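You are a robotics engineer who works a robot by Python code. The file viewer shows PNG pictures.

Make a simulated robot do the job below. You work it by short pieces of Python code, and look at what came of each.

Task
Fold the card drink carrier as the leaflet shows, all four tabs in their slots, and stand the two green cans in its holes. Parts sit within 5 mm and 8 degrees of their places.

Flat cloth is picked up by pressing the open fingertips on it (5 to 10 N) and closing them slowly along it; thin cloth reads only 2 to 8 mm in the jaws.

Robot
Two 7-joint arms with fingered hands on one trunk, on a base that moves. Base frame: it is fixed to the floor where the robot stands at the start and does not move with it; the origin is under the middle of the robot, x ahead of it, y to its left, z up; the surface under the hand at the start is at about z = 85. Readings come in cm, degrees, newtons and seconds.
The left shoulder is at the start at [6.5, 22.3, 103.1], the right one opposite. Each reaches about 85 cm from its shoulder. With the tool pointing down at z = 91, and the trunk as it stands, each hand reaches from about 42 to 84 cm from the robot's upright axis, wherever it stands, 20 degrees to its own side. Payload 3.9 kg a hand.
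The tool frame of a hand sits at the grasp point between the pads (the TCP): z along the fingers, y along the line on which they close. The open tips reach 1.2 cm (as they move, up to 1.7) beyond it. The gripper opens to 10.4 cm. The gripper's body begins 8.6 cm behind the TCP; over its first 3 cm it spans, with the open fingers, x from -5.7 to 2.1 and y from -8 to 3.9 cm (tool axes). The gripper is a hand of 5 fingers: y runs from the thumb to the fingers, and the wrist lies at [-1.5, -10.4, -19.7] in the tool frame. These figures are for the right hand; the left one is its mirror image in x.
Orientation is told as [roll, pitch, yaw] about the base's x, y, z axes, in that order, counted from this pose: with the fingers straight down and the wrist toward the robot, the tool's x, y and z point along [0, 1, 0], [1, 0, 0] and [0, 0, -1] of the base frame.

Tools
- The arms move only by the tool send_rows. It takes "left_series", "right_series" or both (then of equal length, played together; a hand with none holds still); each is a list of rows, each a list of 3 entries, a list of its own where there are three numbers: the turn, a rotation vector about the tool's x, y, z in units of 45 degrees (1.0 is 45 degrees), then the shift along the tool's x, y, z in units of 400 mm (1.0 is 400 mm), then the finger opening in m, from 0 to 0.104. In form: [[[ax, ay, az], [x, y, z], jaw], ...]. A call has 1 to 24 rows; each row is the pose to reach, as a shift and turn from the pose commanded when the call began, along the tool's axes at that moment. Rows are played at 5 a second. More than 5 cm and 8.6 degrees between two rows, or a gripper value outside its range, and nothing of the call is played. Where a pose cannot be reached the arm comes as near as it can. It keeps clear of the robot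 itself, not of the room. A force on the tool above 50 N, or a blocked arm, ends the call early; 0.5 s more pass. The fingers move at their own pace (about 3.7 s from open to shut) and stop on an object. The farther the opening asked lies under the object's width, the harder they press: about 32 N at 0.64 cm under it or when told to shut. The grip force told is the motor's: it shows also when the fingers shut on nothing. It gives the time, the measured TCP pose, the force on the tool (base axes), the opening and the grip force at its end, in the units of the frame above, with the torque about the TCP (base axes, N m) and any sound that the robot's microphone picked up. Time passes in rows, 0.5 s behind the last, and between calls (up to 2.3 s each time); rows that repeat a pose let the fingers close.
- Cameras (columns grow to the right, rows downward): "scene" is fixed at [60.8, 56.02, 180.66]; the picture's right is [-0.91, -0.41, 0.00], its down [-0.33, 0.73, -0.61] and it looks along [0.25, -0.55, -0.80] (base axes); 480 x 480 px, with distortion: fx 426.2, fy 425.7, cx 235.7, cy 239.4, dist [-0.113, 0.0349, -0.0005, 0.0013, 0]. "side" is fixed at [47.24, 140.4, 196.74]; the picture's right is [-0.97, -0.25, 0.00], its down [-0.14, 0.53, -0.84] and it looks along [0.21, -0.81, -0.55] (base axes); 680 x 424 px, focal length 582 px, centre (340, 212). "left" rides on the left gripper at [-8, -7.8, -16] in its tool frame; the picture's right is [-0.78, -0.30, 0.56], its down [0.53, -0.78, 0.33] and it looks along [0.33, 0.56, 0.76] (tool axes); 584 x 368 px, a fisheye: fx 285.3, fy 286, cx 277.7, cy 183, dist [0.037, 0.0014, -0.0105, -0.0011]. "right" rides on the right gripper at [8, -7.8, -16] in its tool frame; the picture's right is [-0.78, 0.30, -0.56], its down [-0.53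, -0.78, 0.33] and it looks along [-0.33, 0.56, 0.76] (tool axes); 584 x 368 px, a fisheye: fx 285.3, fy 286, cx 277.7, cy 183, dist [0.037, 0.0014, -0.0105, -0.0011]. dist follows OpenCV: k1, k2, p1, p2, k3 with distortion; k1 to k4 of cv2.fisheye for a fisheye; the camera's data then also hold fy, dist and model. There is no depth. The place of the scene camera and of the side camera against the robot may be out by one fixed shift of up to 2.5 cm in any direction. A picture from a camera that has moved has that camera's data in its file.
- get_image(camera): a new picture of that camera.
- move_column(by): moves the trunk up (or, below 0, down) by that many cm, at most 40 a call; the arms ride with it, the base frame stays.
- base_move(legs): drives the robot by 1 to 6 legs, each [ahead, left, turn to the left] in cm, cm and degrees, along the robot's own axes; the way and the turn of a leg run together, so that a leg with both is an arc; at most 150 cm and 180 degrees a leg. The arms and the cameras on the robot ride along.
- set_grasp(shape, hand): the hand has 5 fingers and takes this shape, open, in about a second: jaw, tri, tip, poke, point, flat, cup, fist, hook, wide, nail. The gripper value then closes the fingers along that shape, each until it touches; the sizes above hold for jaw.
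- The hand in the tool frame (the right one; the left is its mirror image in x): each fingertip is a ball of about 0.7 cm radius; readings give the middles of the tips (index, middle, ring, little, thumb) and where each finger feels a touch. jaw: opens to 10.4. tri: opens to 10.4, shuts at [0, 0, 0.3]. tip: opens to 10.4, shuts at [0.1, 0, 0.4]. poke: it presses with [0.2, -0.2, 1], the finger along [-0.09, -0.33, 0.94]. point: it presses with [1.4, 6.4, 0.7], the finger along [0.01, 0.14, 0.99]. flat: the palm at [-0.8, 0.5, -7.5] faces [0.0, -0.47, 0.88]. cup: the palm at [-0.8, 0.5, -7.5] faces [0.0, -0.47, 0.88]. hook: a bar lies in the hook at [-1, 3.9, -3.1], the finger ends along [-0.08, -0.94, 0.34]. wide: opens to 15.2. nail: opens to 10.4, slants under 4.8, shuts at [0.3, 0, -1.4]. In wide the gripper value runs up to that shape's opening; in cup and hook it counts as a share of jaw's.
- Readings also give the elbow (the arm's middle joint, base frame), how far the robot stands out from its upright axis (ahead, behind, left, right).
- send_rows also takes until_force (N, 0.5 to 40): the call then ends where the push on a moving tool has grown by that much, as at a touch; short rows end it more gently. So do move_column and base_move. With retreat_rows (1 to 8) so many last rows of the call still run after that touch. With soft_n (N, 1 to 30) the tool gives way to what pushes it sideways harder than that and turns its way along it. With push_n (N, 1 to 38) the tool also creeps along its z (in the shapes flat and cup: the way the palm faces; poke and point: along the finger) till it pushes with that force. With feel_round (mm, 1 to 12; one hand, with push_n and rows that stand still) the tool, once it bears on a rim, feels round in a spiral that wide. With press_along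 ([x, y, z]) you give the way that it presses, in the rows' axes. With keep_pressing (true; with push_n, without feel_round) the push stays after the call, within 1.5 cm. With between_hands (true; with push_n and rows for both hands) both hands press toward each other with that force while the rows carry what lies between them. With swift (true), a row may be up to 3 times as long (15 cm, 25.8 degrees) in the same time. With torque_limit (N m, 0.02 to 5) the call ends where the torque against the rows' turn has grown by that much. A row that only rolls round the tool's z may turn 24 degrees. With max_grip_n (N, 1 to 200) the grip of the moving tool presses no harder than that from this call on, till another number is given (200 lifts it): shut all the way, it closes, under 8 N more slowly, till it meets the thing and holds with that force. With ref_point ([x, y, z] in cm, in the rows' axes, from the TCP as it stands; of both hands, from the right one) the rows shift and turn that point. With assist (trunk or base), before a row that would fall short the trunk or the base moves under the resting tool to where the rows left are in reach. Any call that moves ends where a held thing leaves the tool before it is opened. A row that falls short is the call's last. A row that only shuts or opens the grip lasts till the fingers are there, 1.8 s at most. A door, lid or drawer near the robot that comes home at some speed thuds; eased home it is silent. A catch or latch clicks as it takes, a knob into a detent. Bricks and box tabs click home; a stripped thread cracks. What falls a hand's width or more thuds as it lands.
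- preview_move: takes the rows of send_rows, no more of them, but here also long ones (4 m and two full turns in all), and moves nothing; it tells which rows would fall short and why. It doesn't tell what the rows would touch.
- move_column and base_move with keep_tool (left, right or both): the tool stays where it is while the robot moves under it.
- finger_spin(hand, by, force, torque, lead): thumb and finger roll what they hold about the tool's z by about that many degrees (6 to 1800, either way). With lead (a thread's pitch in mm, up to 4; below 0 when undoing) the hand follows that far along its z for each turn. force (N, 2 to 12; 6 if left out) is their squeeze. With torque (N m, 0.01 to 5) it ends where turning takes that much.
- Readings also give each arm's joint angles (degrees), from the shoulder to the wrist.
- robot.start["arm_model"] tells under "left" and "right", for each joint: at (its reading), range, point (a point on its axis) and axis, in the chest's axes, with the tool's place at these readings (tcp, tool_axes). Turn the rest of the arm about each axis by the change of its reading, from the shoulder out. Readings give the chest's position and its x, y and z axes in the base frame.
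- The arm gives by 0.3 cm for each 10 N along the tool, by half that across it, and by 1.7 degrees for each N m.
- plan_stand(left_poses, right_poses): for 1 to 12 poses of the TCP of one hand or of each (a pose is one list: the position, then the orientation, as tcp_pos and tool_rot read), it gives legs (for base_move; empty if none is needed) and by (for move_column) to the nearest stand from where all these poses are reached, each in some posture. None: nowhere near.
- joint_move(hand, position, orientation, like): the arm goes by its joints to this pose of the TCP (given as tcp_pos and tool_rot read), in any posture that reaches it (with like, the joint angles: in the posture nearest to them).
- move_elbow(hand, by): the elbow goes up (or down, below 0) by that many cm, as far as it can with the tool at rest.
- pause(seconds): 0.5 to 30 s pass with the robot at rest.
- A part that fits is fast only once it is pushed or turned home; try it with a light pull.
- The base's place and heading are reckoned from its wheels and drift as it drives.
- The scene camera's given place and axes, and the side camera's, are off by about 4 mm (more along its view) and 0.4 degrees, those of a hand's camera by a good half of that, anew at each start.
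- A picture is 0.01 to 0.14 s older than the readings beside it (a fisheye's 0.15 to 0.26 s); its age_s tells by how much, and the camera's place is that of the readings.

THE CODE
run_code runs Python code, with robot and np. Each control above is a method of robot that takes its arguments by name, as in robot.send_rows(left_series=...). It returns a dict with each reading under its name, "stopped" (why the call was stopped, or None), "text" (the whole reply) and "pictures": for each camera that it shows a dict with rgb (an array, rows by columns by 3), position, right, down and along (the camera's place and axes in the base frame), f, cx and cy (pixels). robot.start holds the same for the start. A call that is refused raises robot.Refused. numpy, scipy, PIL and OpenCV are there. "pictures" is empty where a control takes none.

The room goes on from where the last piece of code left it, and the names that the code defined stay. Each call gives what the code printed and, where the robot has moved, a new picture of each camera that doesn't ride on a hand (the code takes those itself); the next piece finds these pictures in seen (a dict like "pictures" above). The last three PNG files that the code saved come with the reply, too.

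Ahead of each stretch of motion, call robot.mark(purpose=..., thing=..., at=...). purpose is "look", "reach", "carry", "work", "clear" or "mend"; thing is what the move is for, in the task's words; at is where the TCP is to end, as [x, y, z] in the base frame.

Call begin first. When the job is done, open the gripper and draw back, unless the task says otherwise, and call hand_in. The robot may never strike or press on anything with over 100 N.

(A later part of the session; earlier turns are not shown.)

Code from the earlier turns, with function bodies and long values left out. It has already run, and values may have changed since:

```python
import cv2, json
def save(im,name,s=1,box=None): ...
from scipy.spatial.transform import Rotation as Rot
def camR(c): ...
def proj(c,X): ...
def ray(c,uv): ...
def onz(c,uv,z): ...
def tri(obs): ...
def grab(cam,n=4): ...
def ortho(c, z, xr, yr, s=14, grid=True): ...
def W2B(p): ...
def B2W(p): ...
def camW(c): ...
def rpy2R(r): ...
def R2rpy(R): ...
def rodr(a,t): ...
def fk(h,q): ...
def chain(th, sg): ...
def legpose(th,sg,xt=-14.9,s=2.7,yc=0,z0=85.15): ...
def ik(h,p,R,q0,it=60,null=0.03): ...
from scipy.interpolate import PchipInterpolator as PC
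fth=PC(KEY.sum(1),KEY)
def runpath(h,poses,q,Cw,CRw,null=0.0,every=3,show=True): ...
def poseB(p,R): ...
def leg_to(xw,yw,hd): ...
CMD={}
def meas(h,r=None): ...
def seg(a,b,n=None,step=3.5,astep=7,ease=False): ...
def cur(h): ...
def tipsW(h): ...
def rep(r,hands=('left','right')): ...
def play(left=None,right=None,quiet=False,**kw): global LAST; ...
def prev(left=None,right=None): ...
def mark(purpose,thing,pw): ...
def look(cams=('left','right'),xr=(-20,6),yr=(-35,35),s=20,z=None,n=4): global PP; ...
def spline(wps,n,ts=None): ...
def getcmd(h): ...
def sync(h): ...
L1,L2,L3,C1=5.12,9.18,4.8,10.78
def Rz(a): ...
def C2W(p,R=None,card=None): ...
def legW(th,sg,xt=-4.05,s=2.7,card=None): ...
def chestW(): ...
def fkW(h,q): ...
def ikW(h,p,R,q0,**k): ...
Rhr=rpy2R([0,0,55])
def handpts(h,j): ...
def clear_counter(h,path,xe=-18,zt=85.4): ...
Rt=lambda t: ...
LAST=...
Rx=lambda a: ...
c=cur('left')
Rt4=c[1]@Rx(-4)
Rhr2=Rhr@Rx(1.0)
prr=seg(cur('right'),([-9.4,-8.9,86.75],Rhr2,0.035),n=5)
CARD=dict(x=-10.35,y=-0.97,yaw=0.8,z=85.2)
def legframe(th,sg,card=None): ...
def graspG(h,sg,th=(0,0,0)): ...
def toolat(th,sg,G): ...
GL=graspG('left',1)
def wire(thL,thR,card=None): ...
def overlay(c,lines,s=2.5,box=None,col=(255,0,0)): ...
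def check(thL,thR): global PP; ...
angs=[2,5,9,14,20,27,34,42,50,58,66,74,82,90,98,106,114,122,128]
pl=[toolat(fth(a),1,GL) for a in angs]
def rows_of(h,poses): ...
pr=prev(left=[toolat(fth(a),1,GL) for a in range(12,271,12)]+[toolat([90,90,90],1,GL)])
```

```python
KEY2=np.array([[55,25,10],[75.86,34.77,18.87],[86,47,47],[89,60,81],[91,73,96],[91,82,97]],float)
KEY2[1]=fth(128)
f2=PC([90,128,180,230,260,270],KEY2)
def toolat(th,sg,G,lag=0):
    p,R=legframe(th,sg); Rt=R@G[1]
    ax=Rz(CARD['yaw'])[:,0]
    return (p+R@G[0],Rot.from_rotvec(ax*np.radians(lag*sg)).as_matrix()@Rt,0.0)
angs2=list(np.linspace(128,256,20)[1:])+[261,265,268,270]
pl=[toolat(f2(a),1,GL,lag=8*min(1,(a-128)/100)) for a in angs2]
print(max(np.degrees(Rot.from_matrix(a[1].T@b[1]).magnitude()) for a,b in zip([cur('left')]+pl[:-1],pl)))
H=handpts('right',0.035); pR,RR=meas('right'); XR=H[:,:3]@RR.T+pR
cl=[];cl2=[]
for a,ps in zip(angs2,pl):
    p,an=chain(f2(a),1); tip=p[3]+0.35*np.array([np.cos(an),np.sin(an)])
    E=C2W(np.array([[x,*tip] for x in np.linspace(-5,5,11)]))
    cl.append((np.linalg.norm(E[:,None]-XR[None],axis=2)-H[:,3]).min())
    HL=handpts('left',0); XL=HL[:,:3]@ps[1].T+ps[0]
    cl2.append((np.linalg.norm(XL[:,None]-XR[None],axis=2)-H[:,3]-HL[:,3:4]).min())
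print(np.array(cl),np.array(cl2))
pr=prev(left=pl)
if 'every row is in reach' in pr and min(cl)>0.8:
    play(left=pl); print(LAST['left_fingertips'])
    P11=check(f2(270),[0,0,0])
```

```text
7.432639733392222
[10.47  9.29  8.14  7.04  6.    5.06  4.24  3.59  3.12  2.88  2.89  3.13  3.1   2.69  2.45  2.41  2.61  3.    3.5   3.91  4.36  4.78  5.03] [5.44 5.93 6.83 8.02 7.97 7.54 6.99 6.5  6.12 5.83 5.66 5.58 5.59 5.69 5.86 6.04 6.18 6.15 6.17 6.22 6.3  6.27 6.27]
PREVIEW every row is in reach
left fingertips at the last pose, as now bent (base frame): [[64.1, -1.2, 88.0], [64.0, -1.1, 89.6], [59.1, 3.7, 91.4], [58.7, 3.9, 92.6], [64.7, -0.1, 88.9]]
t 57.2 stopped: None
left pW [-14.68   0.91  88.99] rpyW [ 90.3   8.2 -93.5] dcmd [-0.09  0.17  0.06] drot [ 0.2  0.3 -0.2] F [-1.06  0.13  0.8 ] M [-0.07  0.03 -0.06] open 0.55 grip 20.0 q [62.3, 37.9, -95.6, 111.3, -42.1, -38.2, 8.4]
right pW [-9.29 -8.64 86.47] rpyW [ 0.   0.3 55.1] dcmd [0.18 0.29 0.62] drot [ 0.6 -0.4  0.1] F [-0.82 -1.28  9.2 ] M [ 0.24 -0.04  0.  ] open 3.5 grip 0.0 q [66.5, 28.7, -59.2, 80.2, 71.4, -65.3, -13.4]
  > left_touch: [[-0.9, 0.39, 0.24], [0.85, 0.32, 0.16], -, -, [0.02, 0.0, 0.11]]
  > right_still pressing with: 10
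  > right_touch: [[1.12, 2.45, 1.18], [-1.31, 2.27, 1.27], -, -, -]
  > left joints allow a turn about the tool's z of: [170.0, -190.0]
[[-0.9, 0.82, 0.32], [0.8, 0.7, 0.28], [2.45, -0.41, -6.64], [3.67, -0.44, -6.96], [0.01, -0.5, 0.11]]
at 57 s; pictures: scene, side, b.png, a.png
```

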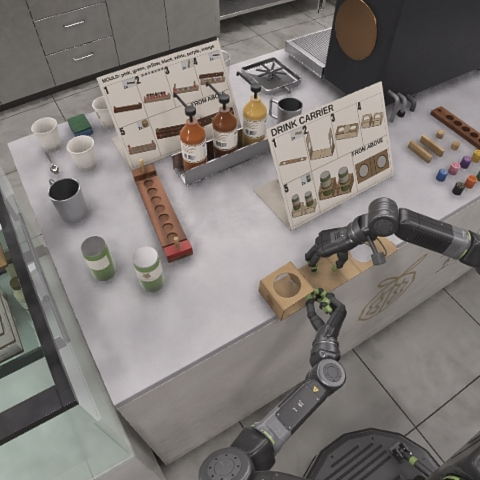

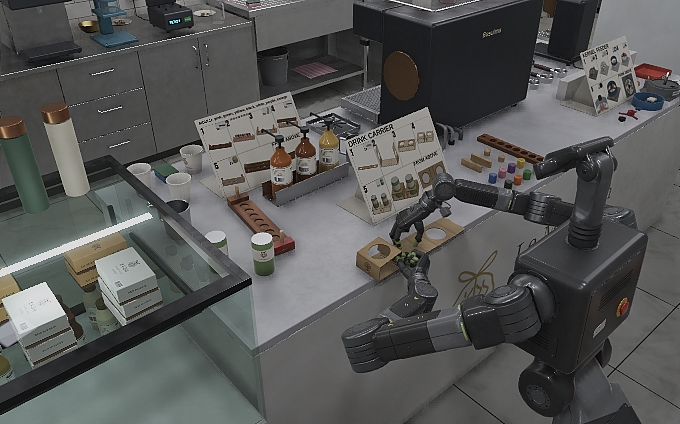

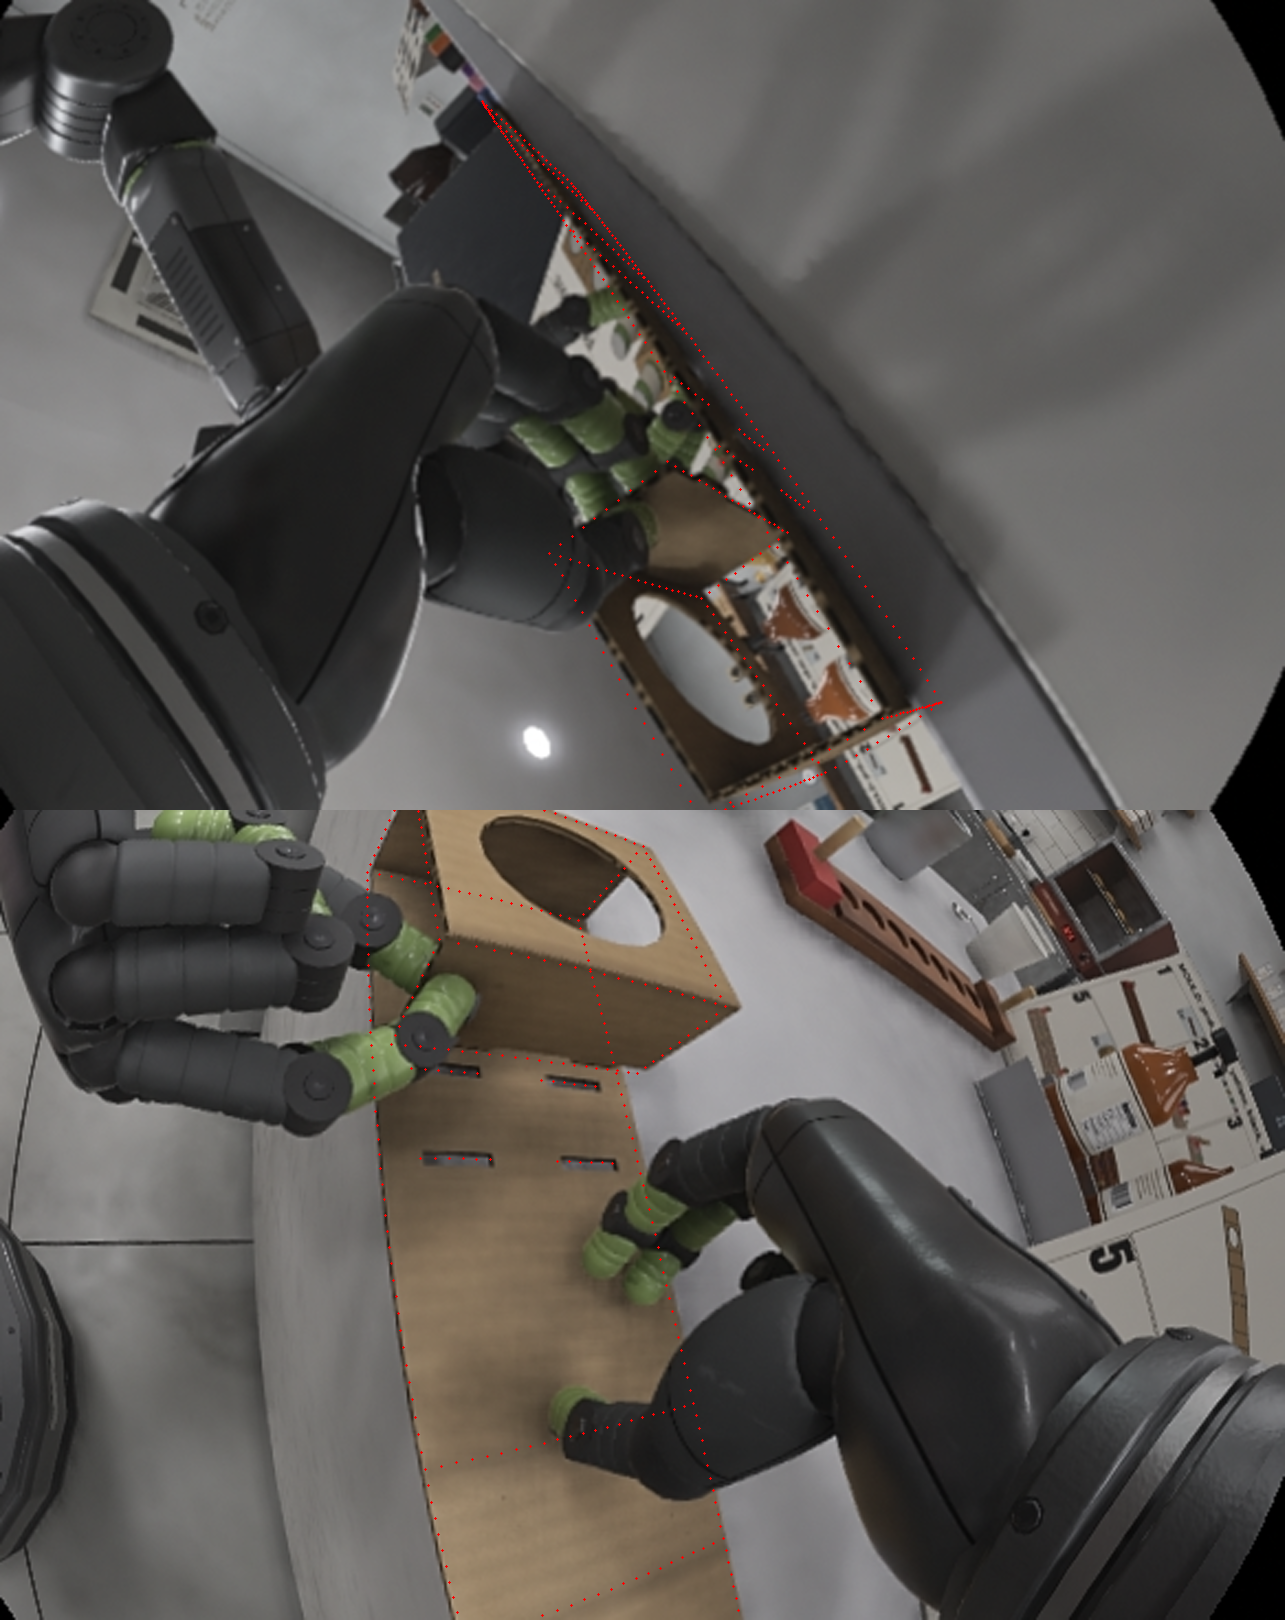

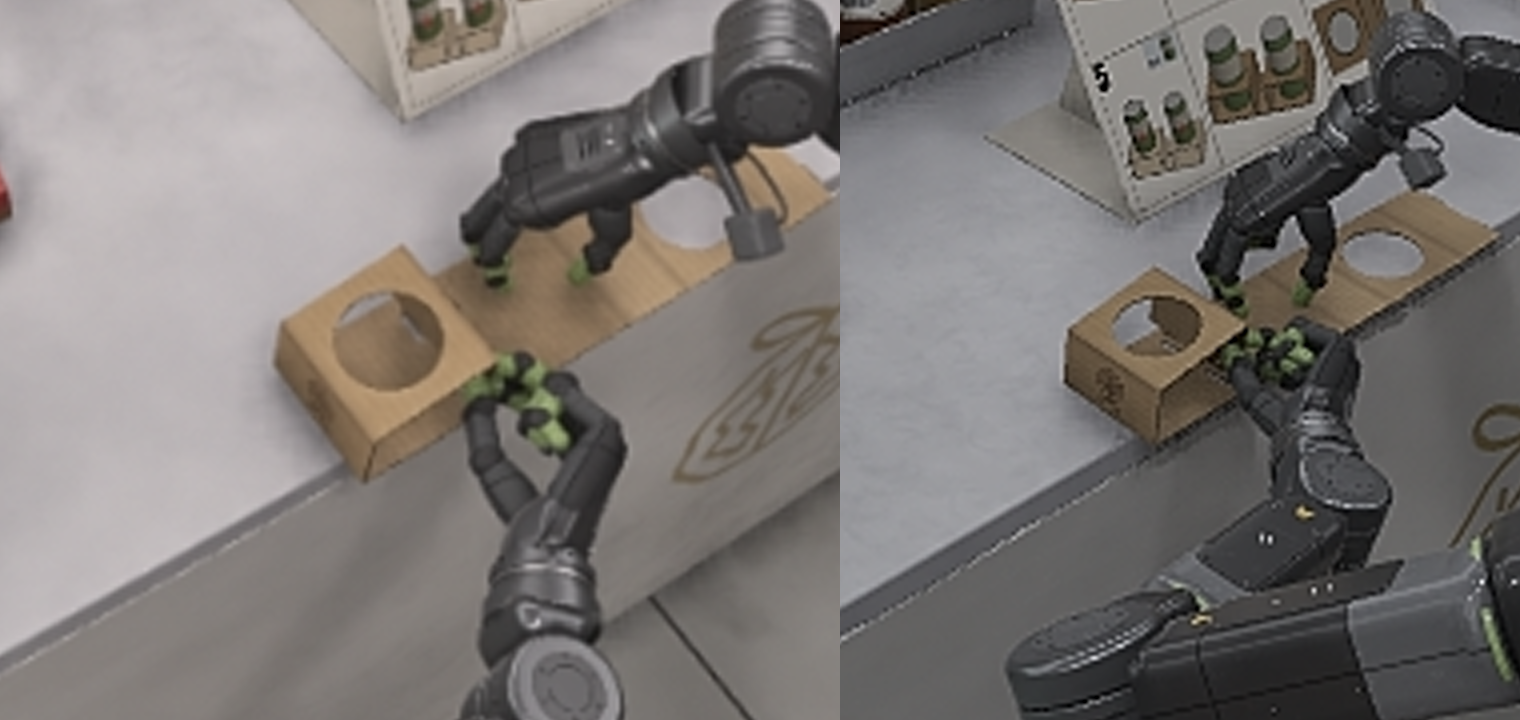

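```python
def zoom(c,box,s=7,gamma=0.75,lines=None,tick=10):
    im=(255*(c['rgb']/255.)**gamma).astype(np.uint8); cc=dict(c); cc['rgb']=im
    im=overlay(cc,lines or [],s,box).copy()
    for u in range((box[0]//tick+1)*tick,box[2],tick):
        x=int((u+.5-box[0])*s); cv2.line(im,(x,0),(x,8),(255,255,0),1); cv2.putText(im,str(u),(x-12,20),0,0.4,(255,255,0),1)
    for v in range((box[1]//tick+1)*tick,box[3],tick):
        y=int((v+.5-box[1])*s); cv2.line(im,(0,y),(8,y),(255,255,0),1); cv2.putText(im,str(v),(10,y+4),0,0.4,(255,255,0),1)
    return im
P11={c:grab(c,10) for c in ('left','right')}
save(zoom(P11['right'],(150,0,350,175),7),'a.png')
save(zoom(P11['left'],(250,180,440,368),7,0.55),'b.png')
print(camW(P11['right'])['position'],camW(P11['left'])['position'])
```

```text
[-20.36 -10.37 102.48] [-30.    10.6   82.06]
at 57 s; pictures: a.png, b.png
```

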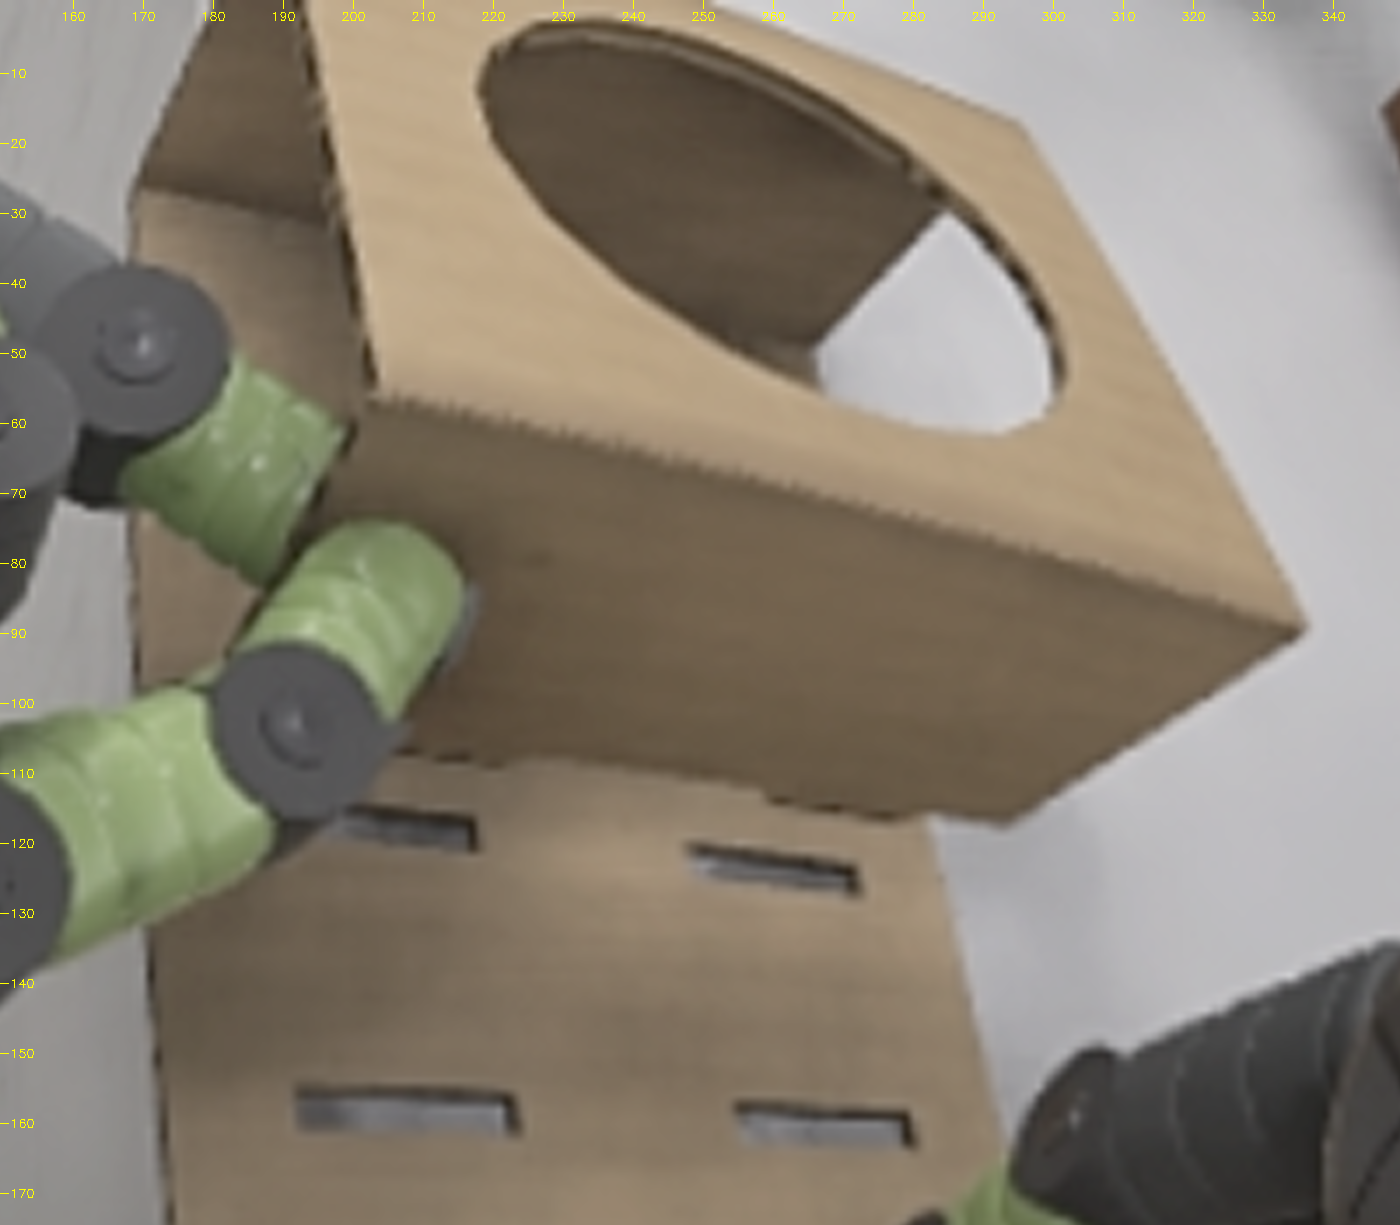

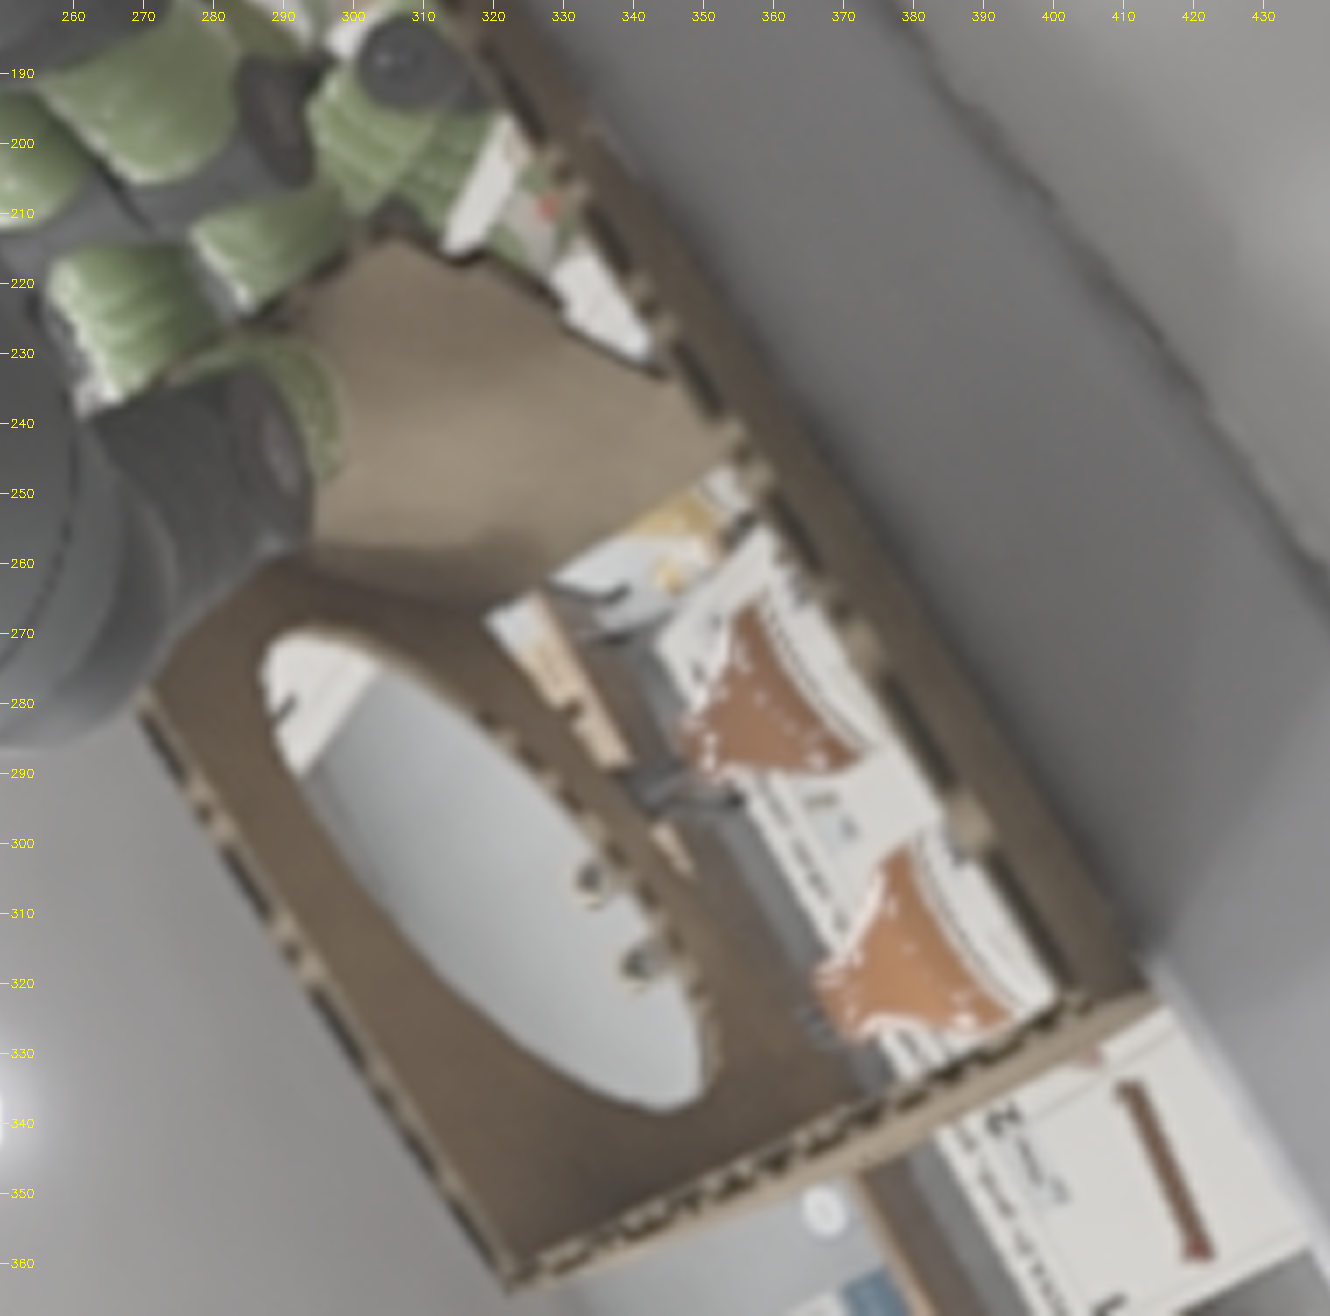

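```python
from scipy.optimize import least_squares
def camC(c,card=None):
    cd=card or CARD; w=camW(c); Q=Rz(cd['yaw']); d=dict(w)
    d['position']=(w['position']-np.array([cd['x'],cd['y'],cd['z']]))@Q
    for k in ['right','down','along']: d[k]=w[k]@Q
    return d
def pert(c,x):
    d=dict(c); Q=Rot.from_rotvec(np.radians(x[3:6])).as_matrix(); d['position']=c['position']+x[:3]
    for k in ['right','down','along']: d[k]=Q@c[k]
    return d
def zp(xy,box,s): return np.array([xy[0]/s+box[0]-.5,xy[1]/s+box[1]-.5])
def onx(c,uv,x):
    d=ray(c,uv); return c['position']+d*(x-c['position'][0])/d[0]
c0=camC(P11['right']); Z=lambda xy:zp(xy,(150,0),7)
sl=[(-1,-1,-1,1,(296,1089)),(-1,-1,-1,-1,(298,1130)),(-1,-1,1,1,(515,1092)),(-1,-1,1,-1,(523,1135)),(1,-1,-1,1,(733,1100)),(1,-1,-1,-1,(742,1141)),(1,-1,1,1,(908,1110)),(1,-1,1,-1,(917,1148)),(1,1,-1,1,(686,842)),(1,1,-1,-1,(693,878)),(1,1,1,1,(855,862)),(1,1,1,-1,(863,896)),(-1,1,1,1,(474,815)),(-1,1,1,-1,(480,853))]
def res(x):
    c=pert(c0,x); hl,hw,ys,c1=x[6:10]; r=[]
    for a,b,d,e,uv in sl: r+=list(proj(c,[a*2.5+d*hl,b*ys+e*hw,.1])-Z(uv))
    r+=list(proj(c,[-5,c1,.1])-Z((137,185)))+list(proj(c,[5,c1,.1])-Z((812,345)))
    for xx,uv in ((-5,(165,1120)),(5,(930,820)),(5,(1002,1155))): r.append((onz(c,Z(uv),.1)[0]-xx)*12)
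    r+=list(proj(c,[-5,x[10],x[11]])-Z((373,397)))+list(proj(c,[5,x[10],x[11]])-Z((1306,628)))
    return np.r_[r,x[:3]*0.8,x[3:6]*0.4]
so=least_squares(res,np.r_[np.zeros(6),1.2,.25,1.62,10.68,1.5,6.3]); print(so.x,np.abs(so.fun).max())
cf=pert(c0,so.x)
print('shoulder far',onx(cf,Z((1005,826)),4.8),'crease2',onx(cf,Z((1020,122)),5))
for xt in (1.45,1.55,1.65): print(xt,onx(cf,Z((765,801)),xt),onx(cf,Z((500,767)),-xt))
print('DIP',onz(cf,Z((295,725)),5.4),'PIP',onz(cf,np.array([315/2.2,(1085-810)/2.2]),5.4))
print('tcp in card',(meas('left')[0]-[CARD['x'],CARD['y'],CARD['z']])@Rz(CARD['yaw']))
cl_=camC(P11['left']); ZL=lambda xy:zp(xy,(250,180),7)
print('L: c1 inner',onx(cl_,ZL((1058,995)),-5),'c2 outer',onx(cl_,ZL((510,1295)),-5),'base top edge',onx(cl_,ZL((510,115)),-5),'leg near corner inner',onx(cl_,ZL((385,238)),-4.8),'c3 far inner',onx(cl_,ZL((485,620)),5))
```

```text
[ 0.19  0.09 -0.1  -0.32  0.35  0.58  1.18  0.23  1.64 10.77  1.38  6.55] 0.7939815324597248
shoulder far [4.8  1.67 1.65] crease2 [ 5.   10.53  5.08]
1.45 [1.45 1.55 1.59] [-1.45  1.89  1.08]
1.55 [1.55 1.64 1.46] [-1.55  1.76  1.27]
1.65 [1.65 1.74 1.32] [-1.65  1.63  1.46]
DIP [-5.37 -0.92  5.4 ] PIP [-7.89 -2.4   5.4 ]
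tcp in card [-4.31  1.95  3.79]
L: c1 inner [-5.   10.59 -0.11] c2 outer [-5.   10.48  4.69] base top edge [-5.    1.89 -0.16] leg near corner inner [-4.8   1.91  1.48] c3 far inner [5.   1.31 6.05]
at 57 s; pictures: none, as the robot has not moved
```

```python
def nudge(h,dy=0,dz=0,roll=0,dx=0,base=None):
    p,R,j=base or cur(h); Q=Rz(CARD['yaw'])
    return (p+Q@np.array([dx,dy,dz]),Rot.from_rotvec(Q[:,0]*np.radians(roll)).as_matrix()@R,j)
mark('work','left tabs into their slots',nudge('left',-0.05,-1.5)[0])
play(left=seg(cur('left'),nudge('left',-0.08,-1.05,-3),n=5)); print(LAST['left_fingertips'])
P12={c:grab(c,10) for c in ('left','right')}
save(zoom(P12['right'],(150,0,350,175),7),'a.png')
```

```text
t 58.8 stopped: None
left pW [-14.59   0.74  87.89] rpyW [ 91.    5.2 -93.2] dcmd [0.01 0.07 0.01] drot [ 0.1 -0.2  0. ] F [-0.81  0.3   0.1 ] M [-0.03  0.01 -0.02] open 0.59 grip 19.5 q [58.1, 37.2, -93.2, 108.8, -49.3, -37.3, 13.8]
right pW [-9.31 -8.86 86.48] rpyW [-0.1  0.5 55.1] dcmd [0.16 0.07 0.63] drot [ 0.4 -0.4  0.1] F [ 0.59 -0.69 10.  ] M [ 0.16 -0.   -0.05] open 3.65 grip 0.0 q [66.6, 28.7, -59.3, 80.1, 71.3, -65.4, -13.3]
  > left_touch: [[-1.02, 0.37, 0.15], [0.82, 0.27, 0.24], -, -, [-0.1, 0.03, 0.07]]
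  > right_still pressing with: 10
  > right_touch: [[1.02, 2.63, 1.2], [-1.28, 2.33, 1.21], -, -, [0.46, -2.94, 1.24]]
  > left joints allow a turn about the tool's z of: [170.0, -180.0]
[[-1.0, 0.75, 0.31], [0.81, 0.8, 0.18], [2.45, -0.41, -6.64], [3.67, -0.44, -6.96], [0.01, -0.5, 0.11]]
at 59 s; pictures: scene, side, a.png
```

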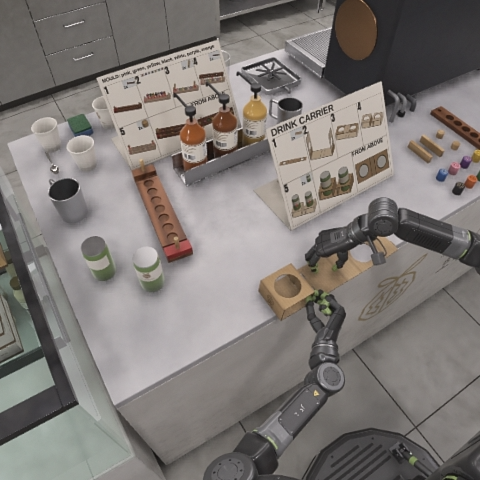

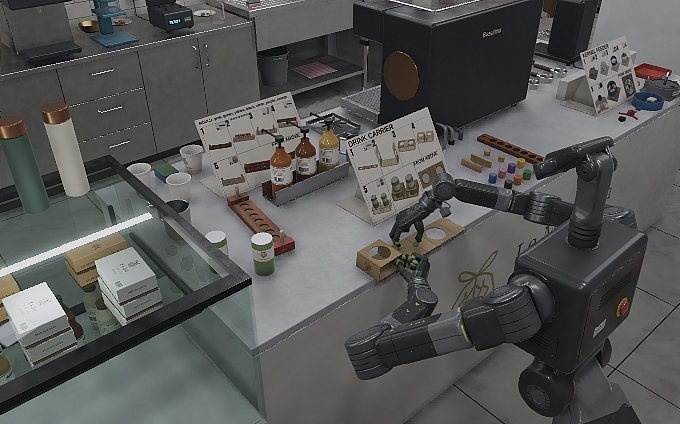

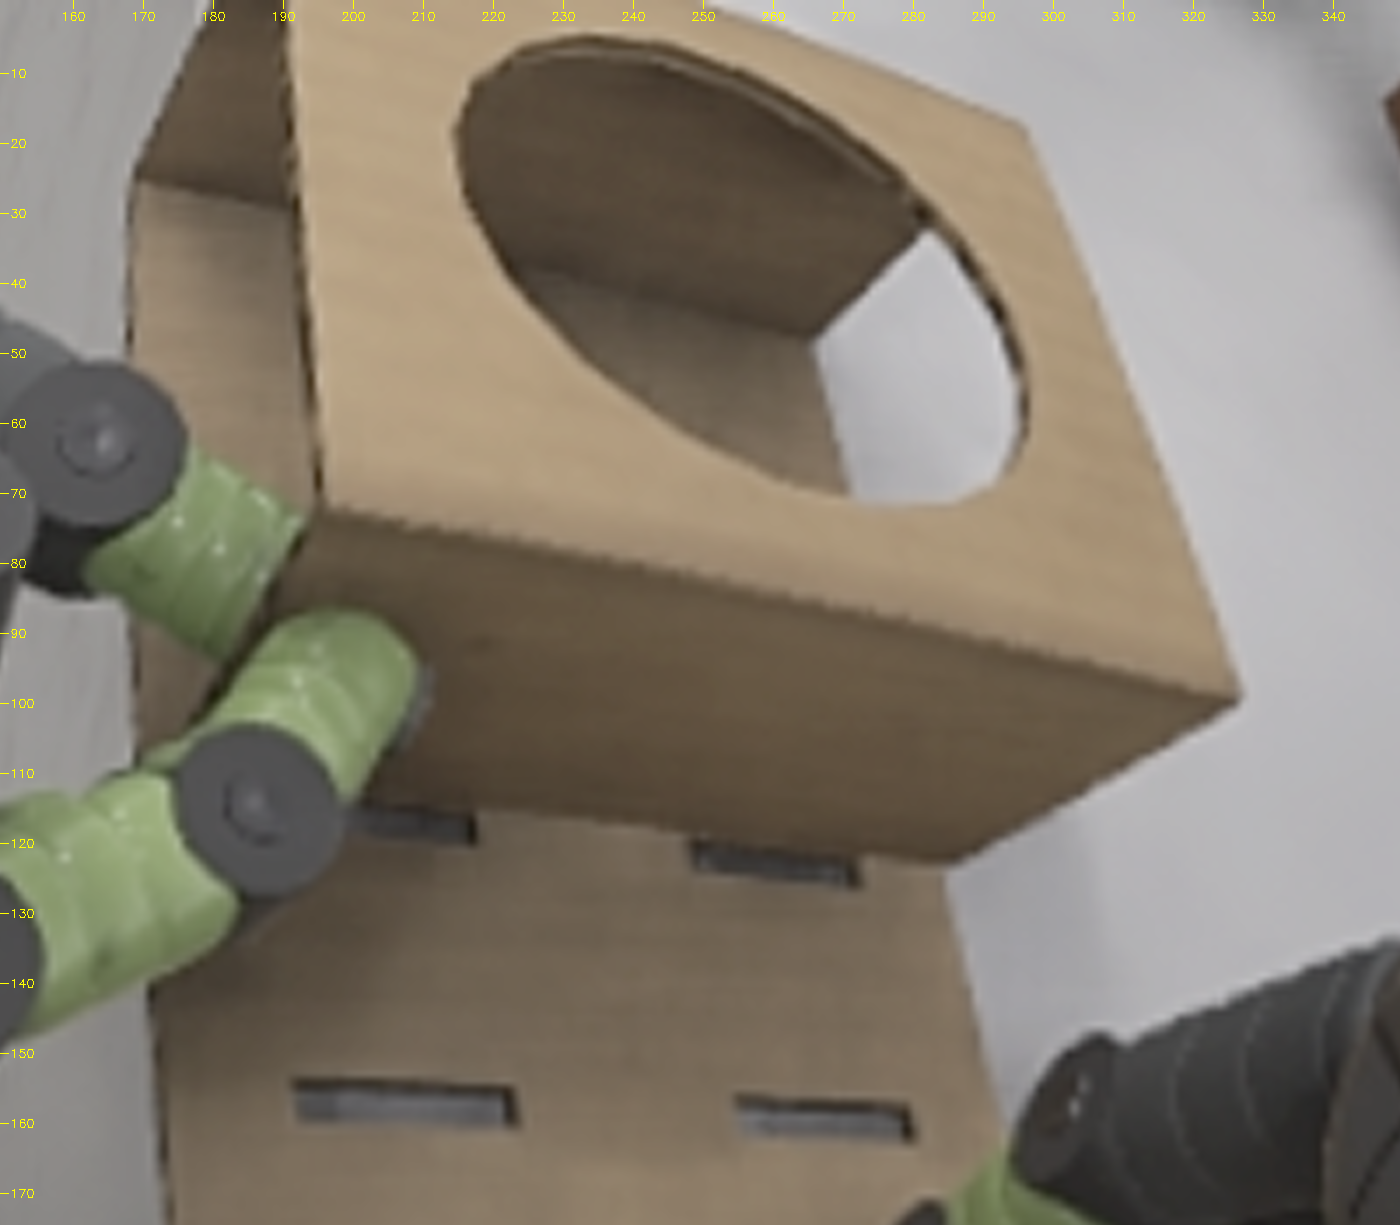

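```python
sh=onx(cf,Z((956.5,871)),4.8); print('shoulder',sh,'c3',onx(cf,Z((1244,704)),5))
dy=float(np.clip(1.53-sh[1],-0.2,0.2)); print(dy)
r=play(left=seg(cur('left'),nudge('left',dy,-0.3),n=2)+seg(nudge('left',dy,-0.3),nudge('left',dy,-0.85),n=6),until_force=7); print(LAST['left_fingertips'])
P13={c:grab(c,10) for c in ('left','right')}
save(zoom(P13['right'],(150,0,350,175),7),'a.png')
save(zoom(P13['left'],(250,180,440,368),6,0.55),'b.png')
```

```text
shoulder [4.8  1.61 0.62] c3 [5.   1.08 5.47]
-0.07709699396720571
t 61.0 stopped: stopped in row 8 (left hand): the force on the tool changed by as much as was asked; the commanded pose now lies on the row's line, as far along as the tool got
left pW [-14.79   0.5   87.65] rpyW [ 91.1   5.3 -93.2] dcmd [-0.15 -0.14  0.05] drot [ 0.2 -0.3 -0. ] F [ 0.14 -0.03  2.5 ] M [-0.05 -0.05  0.  ] open 0.53 grip 20.1 q [57.5, 36.9, -92.9, 108.4, -49.9, -37.1, 13.9]
right pW [-9.35 -8.83 86.51] rpyW [ 0.   0.3 55.1] dcmd [0.12 0.1  0.66] drot [ 0.6 -0.4  0.1] F [ 0.54 -0.97  8.9 ] M [ 0.24 -0.09 -0.02] open 3.54 grip 0.0 q [66.5, 28.8, -59.2, 80.2, 71.4, -65.3, -13.4]
  > left_touch: [[-0.87, 0.18, 0.24], [0.97, 0.29, 0.28], -, -, [-0.04, -0.08, 0.13]]
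  > right_still pressing with: 10
  > right_touch: [[1.24, 2.56, 1.23], [-1.27, 2.31, 1.19], -, -, -]
  > left joints allow a turn about the tool's z of: [170.0, -180.0]
  > stopped in row 8 (left hand): the force on the tool changed by as much as was asked; the commanded pose now lies on the row's line, as far along as the tool got
[[-0.92, 0.63, 0.23], [0.84, 0.85, 0.32], [2.45, -0.41, -6.64], [3.67, -0.44, -6.96], [-0.01, -0.6, 0.13]]
at 61 s; pictures: scene, side, a.png, b.png
```

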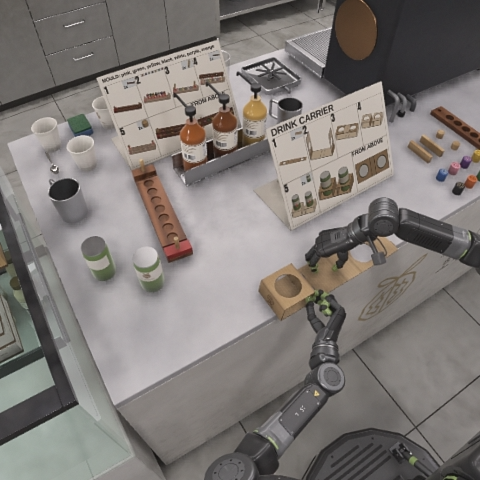

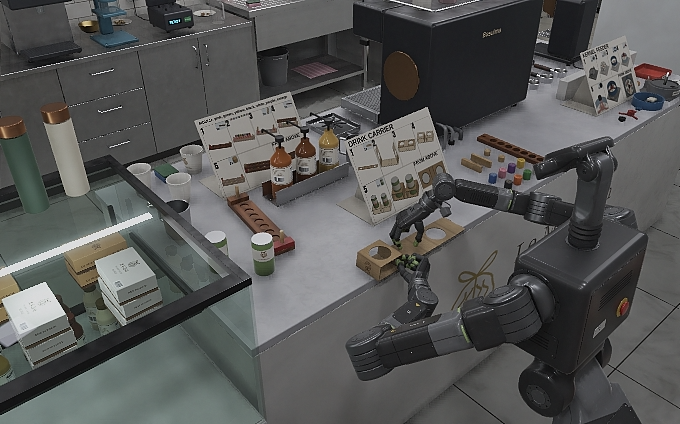

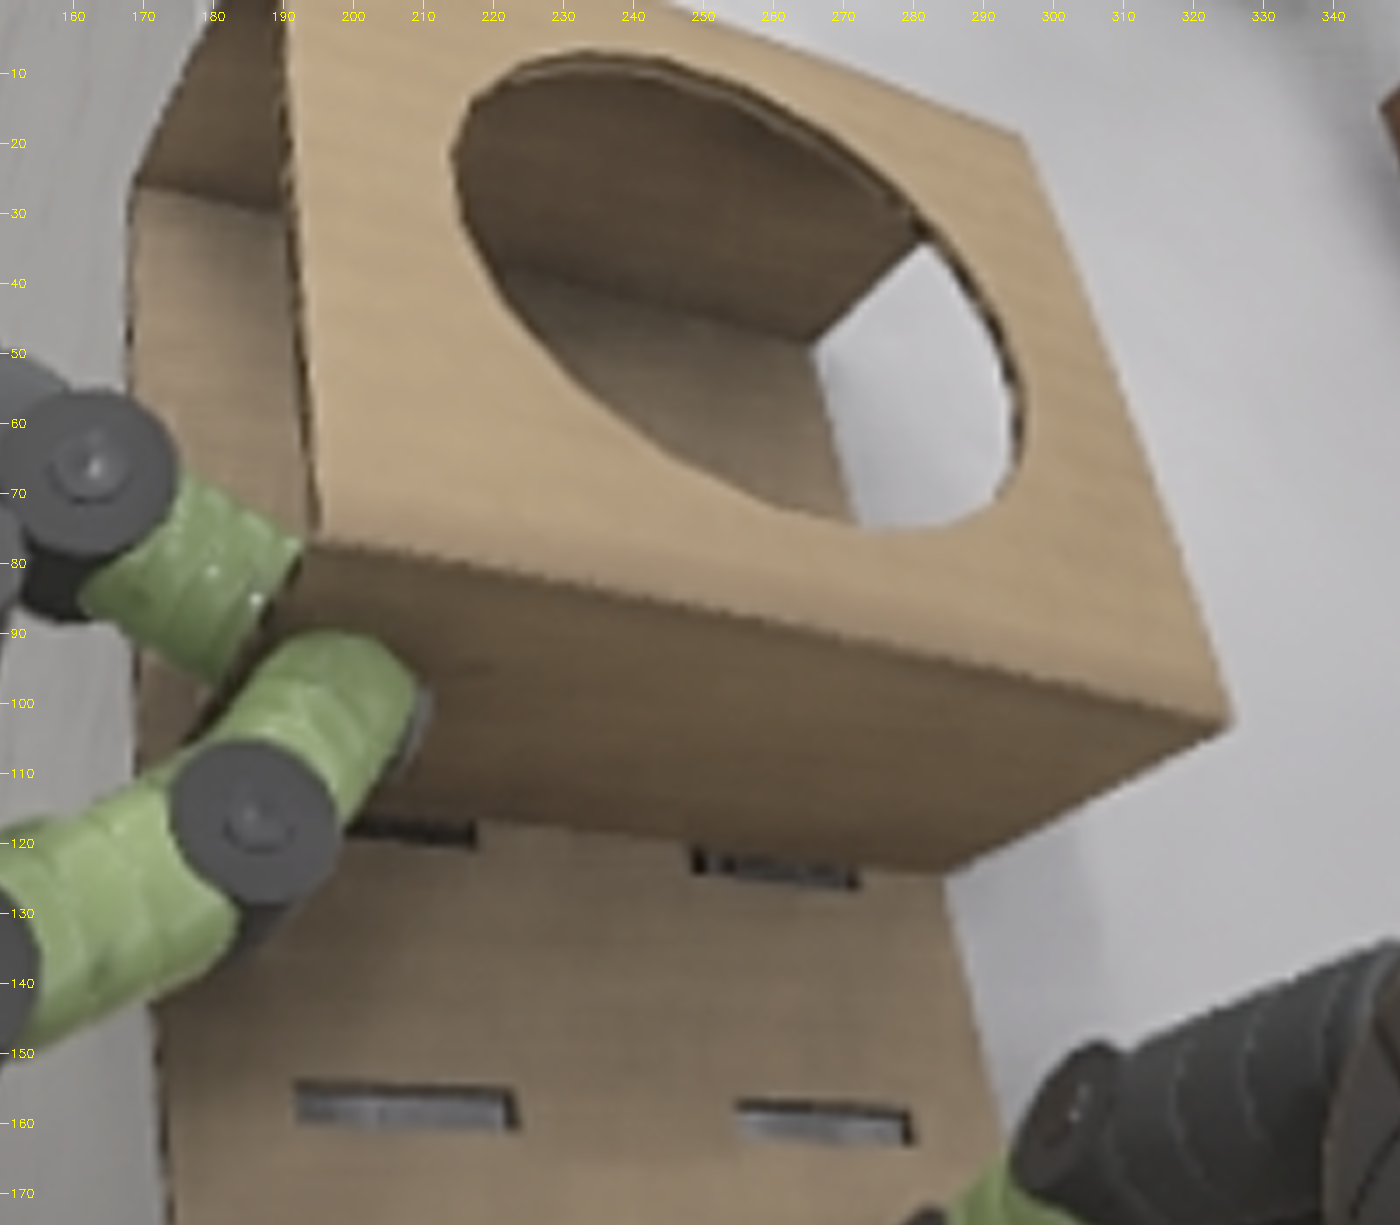

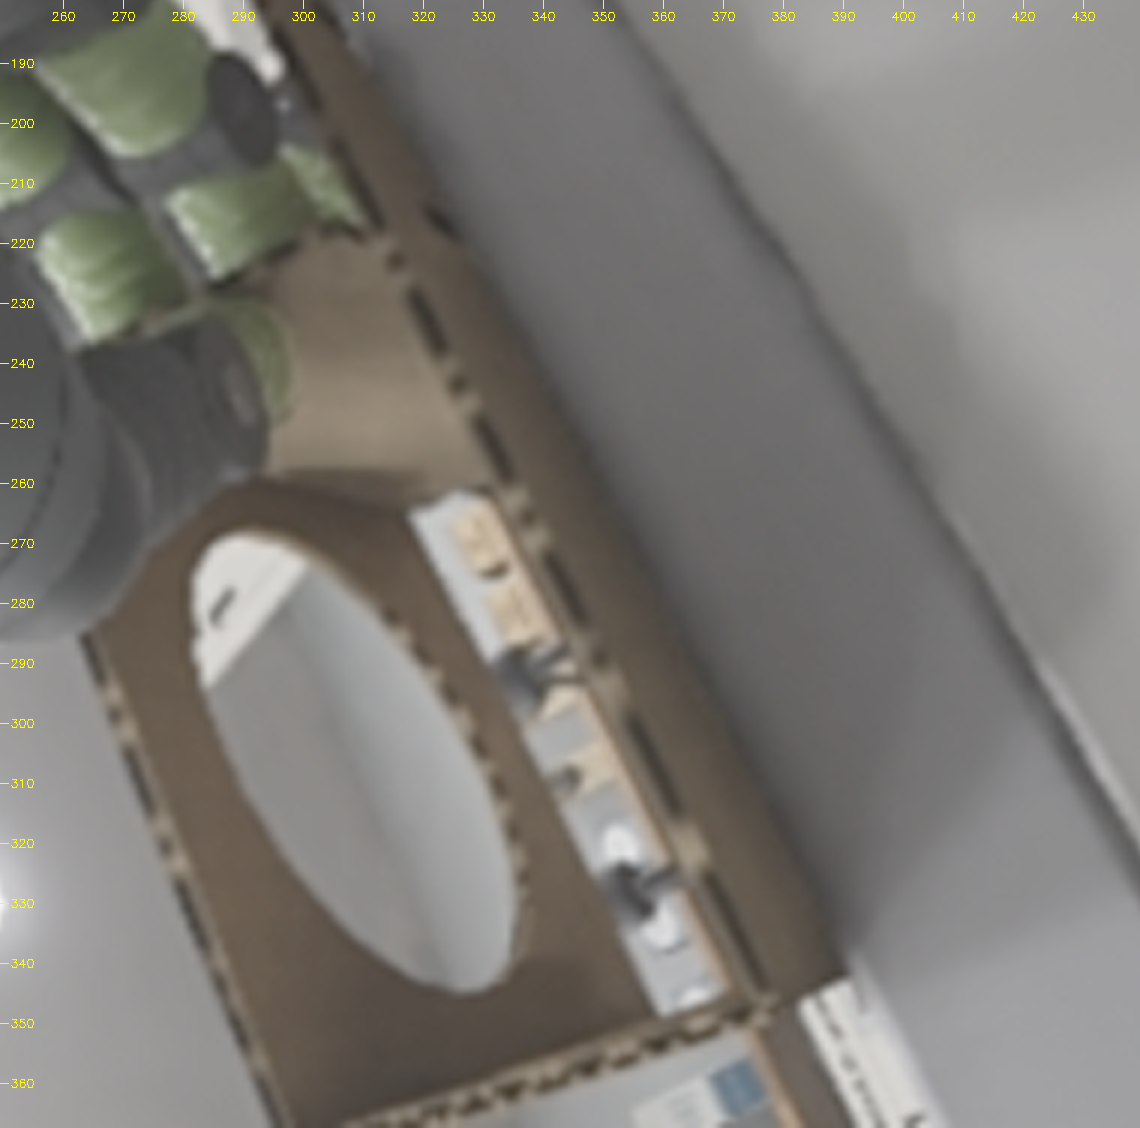

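```python
def shift_of(a,b,box):
    g=lambda c:cv2.cvtColor(c['rgb'],cv2.COLOR_RGB2GRAY).astype(np.float32)[box[1]:box[3],box[0]:box[2]]
    M=np.eye(2,3,dtype=np.float32); _,M=cv2.findTransformECC(g(a),g(b),M,cv2.MOTION_TRANSLATION); return M[:,2]
d=shift_of(P11['right'],P13['right'],(185,148,286,172)); print(d)
print('shoulder',onx(cf,Z((950,873))-d,4.8),'c3',onx(cf,Z((1235,722))-d,5),'c2',onx(cf,Z((1022,135))-d,5))
save(np.vstack([zoom(PX['right'],(190,100,300,135),13,0.55) for PX in (P11,P12,P13)]),'a.png')
```

```text
[-0.29 -0.41]
shoulder [4.8  1.59 0.52] c3 [5.   0.93 5.29] c2 [ 5.   10.24  5.05]
at 61 s; pictures: a.png
```

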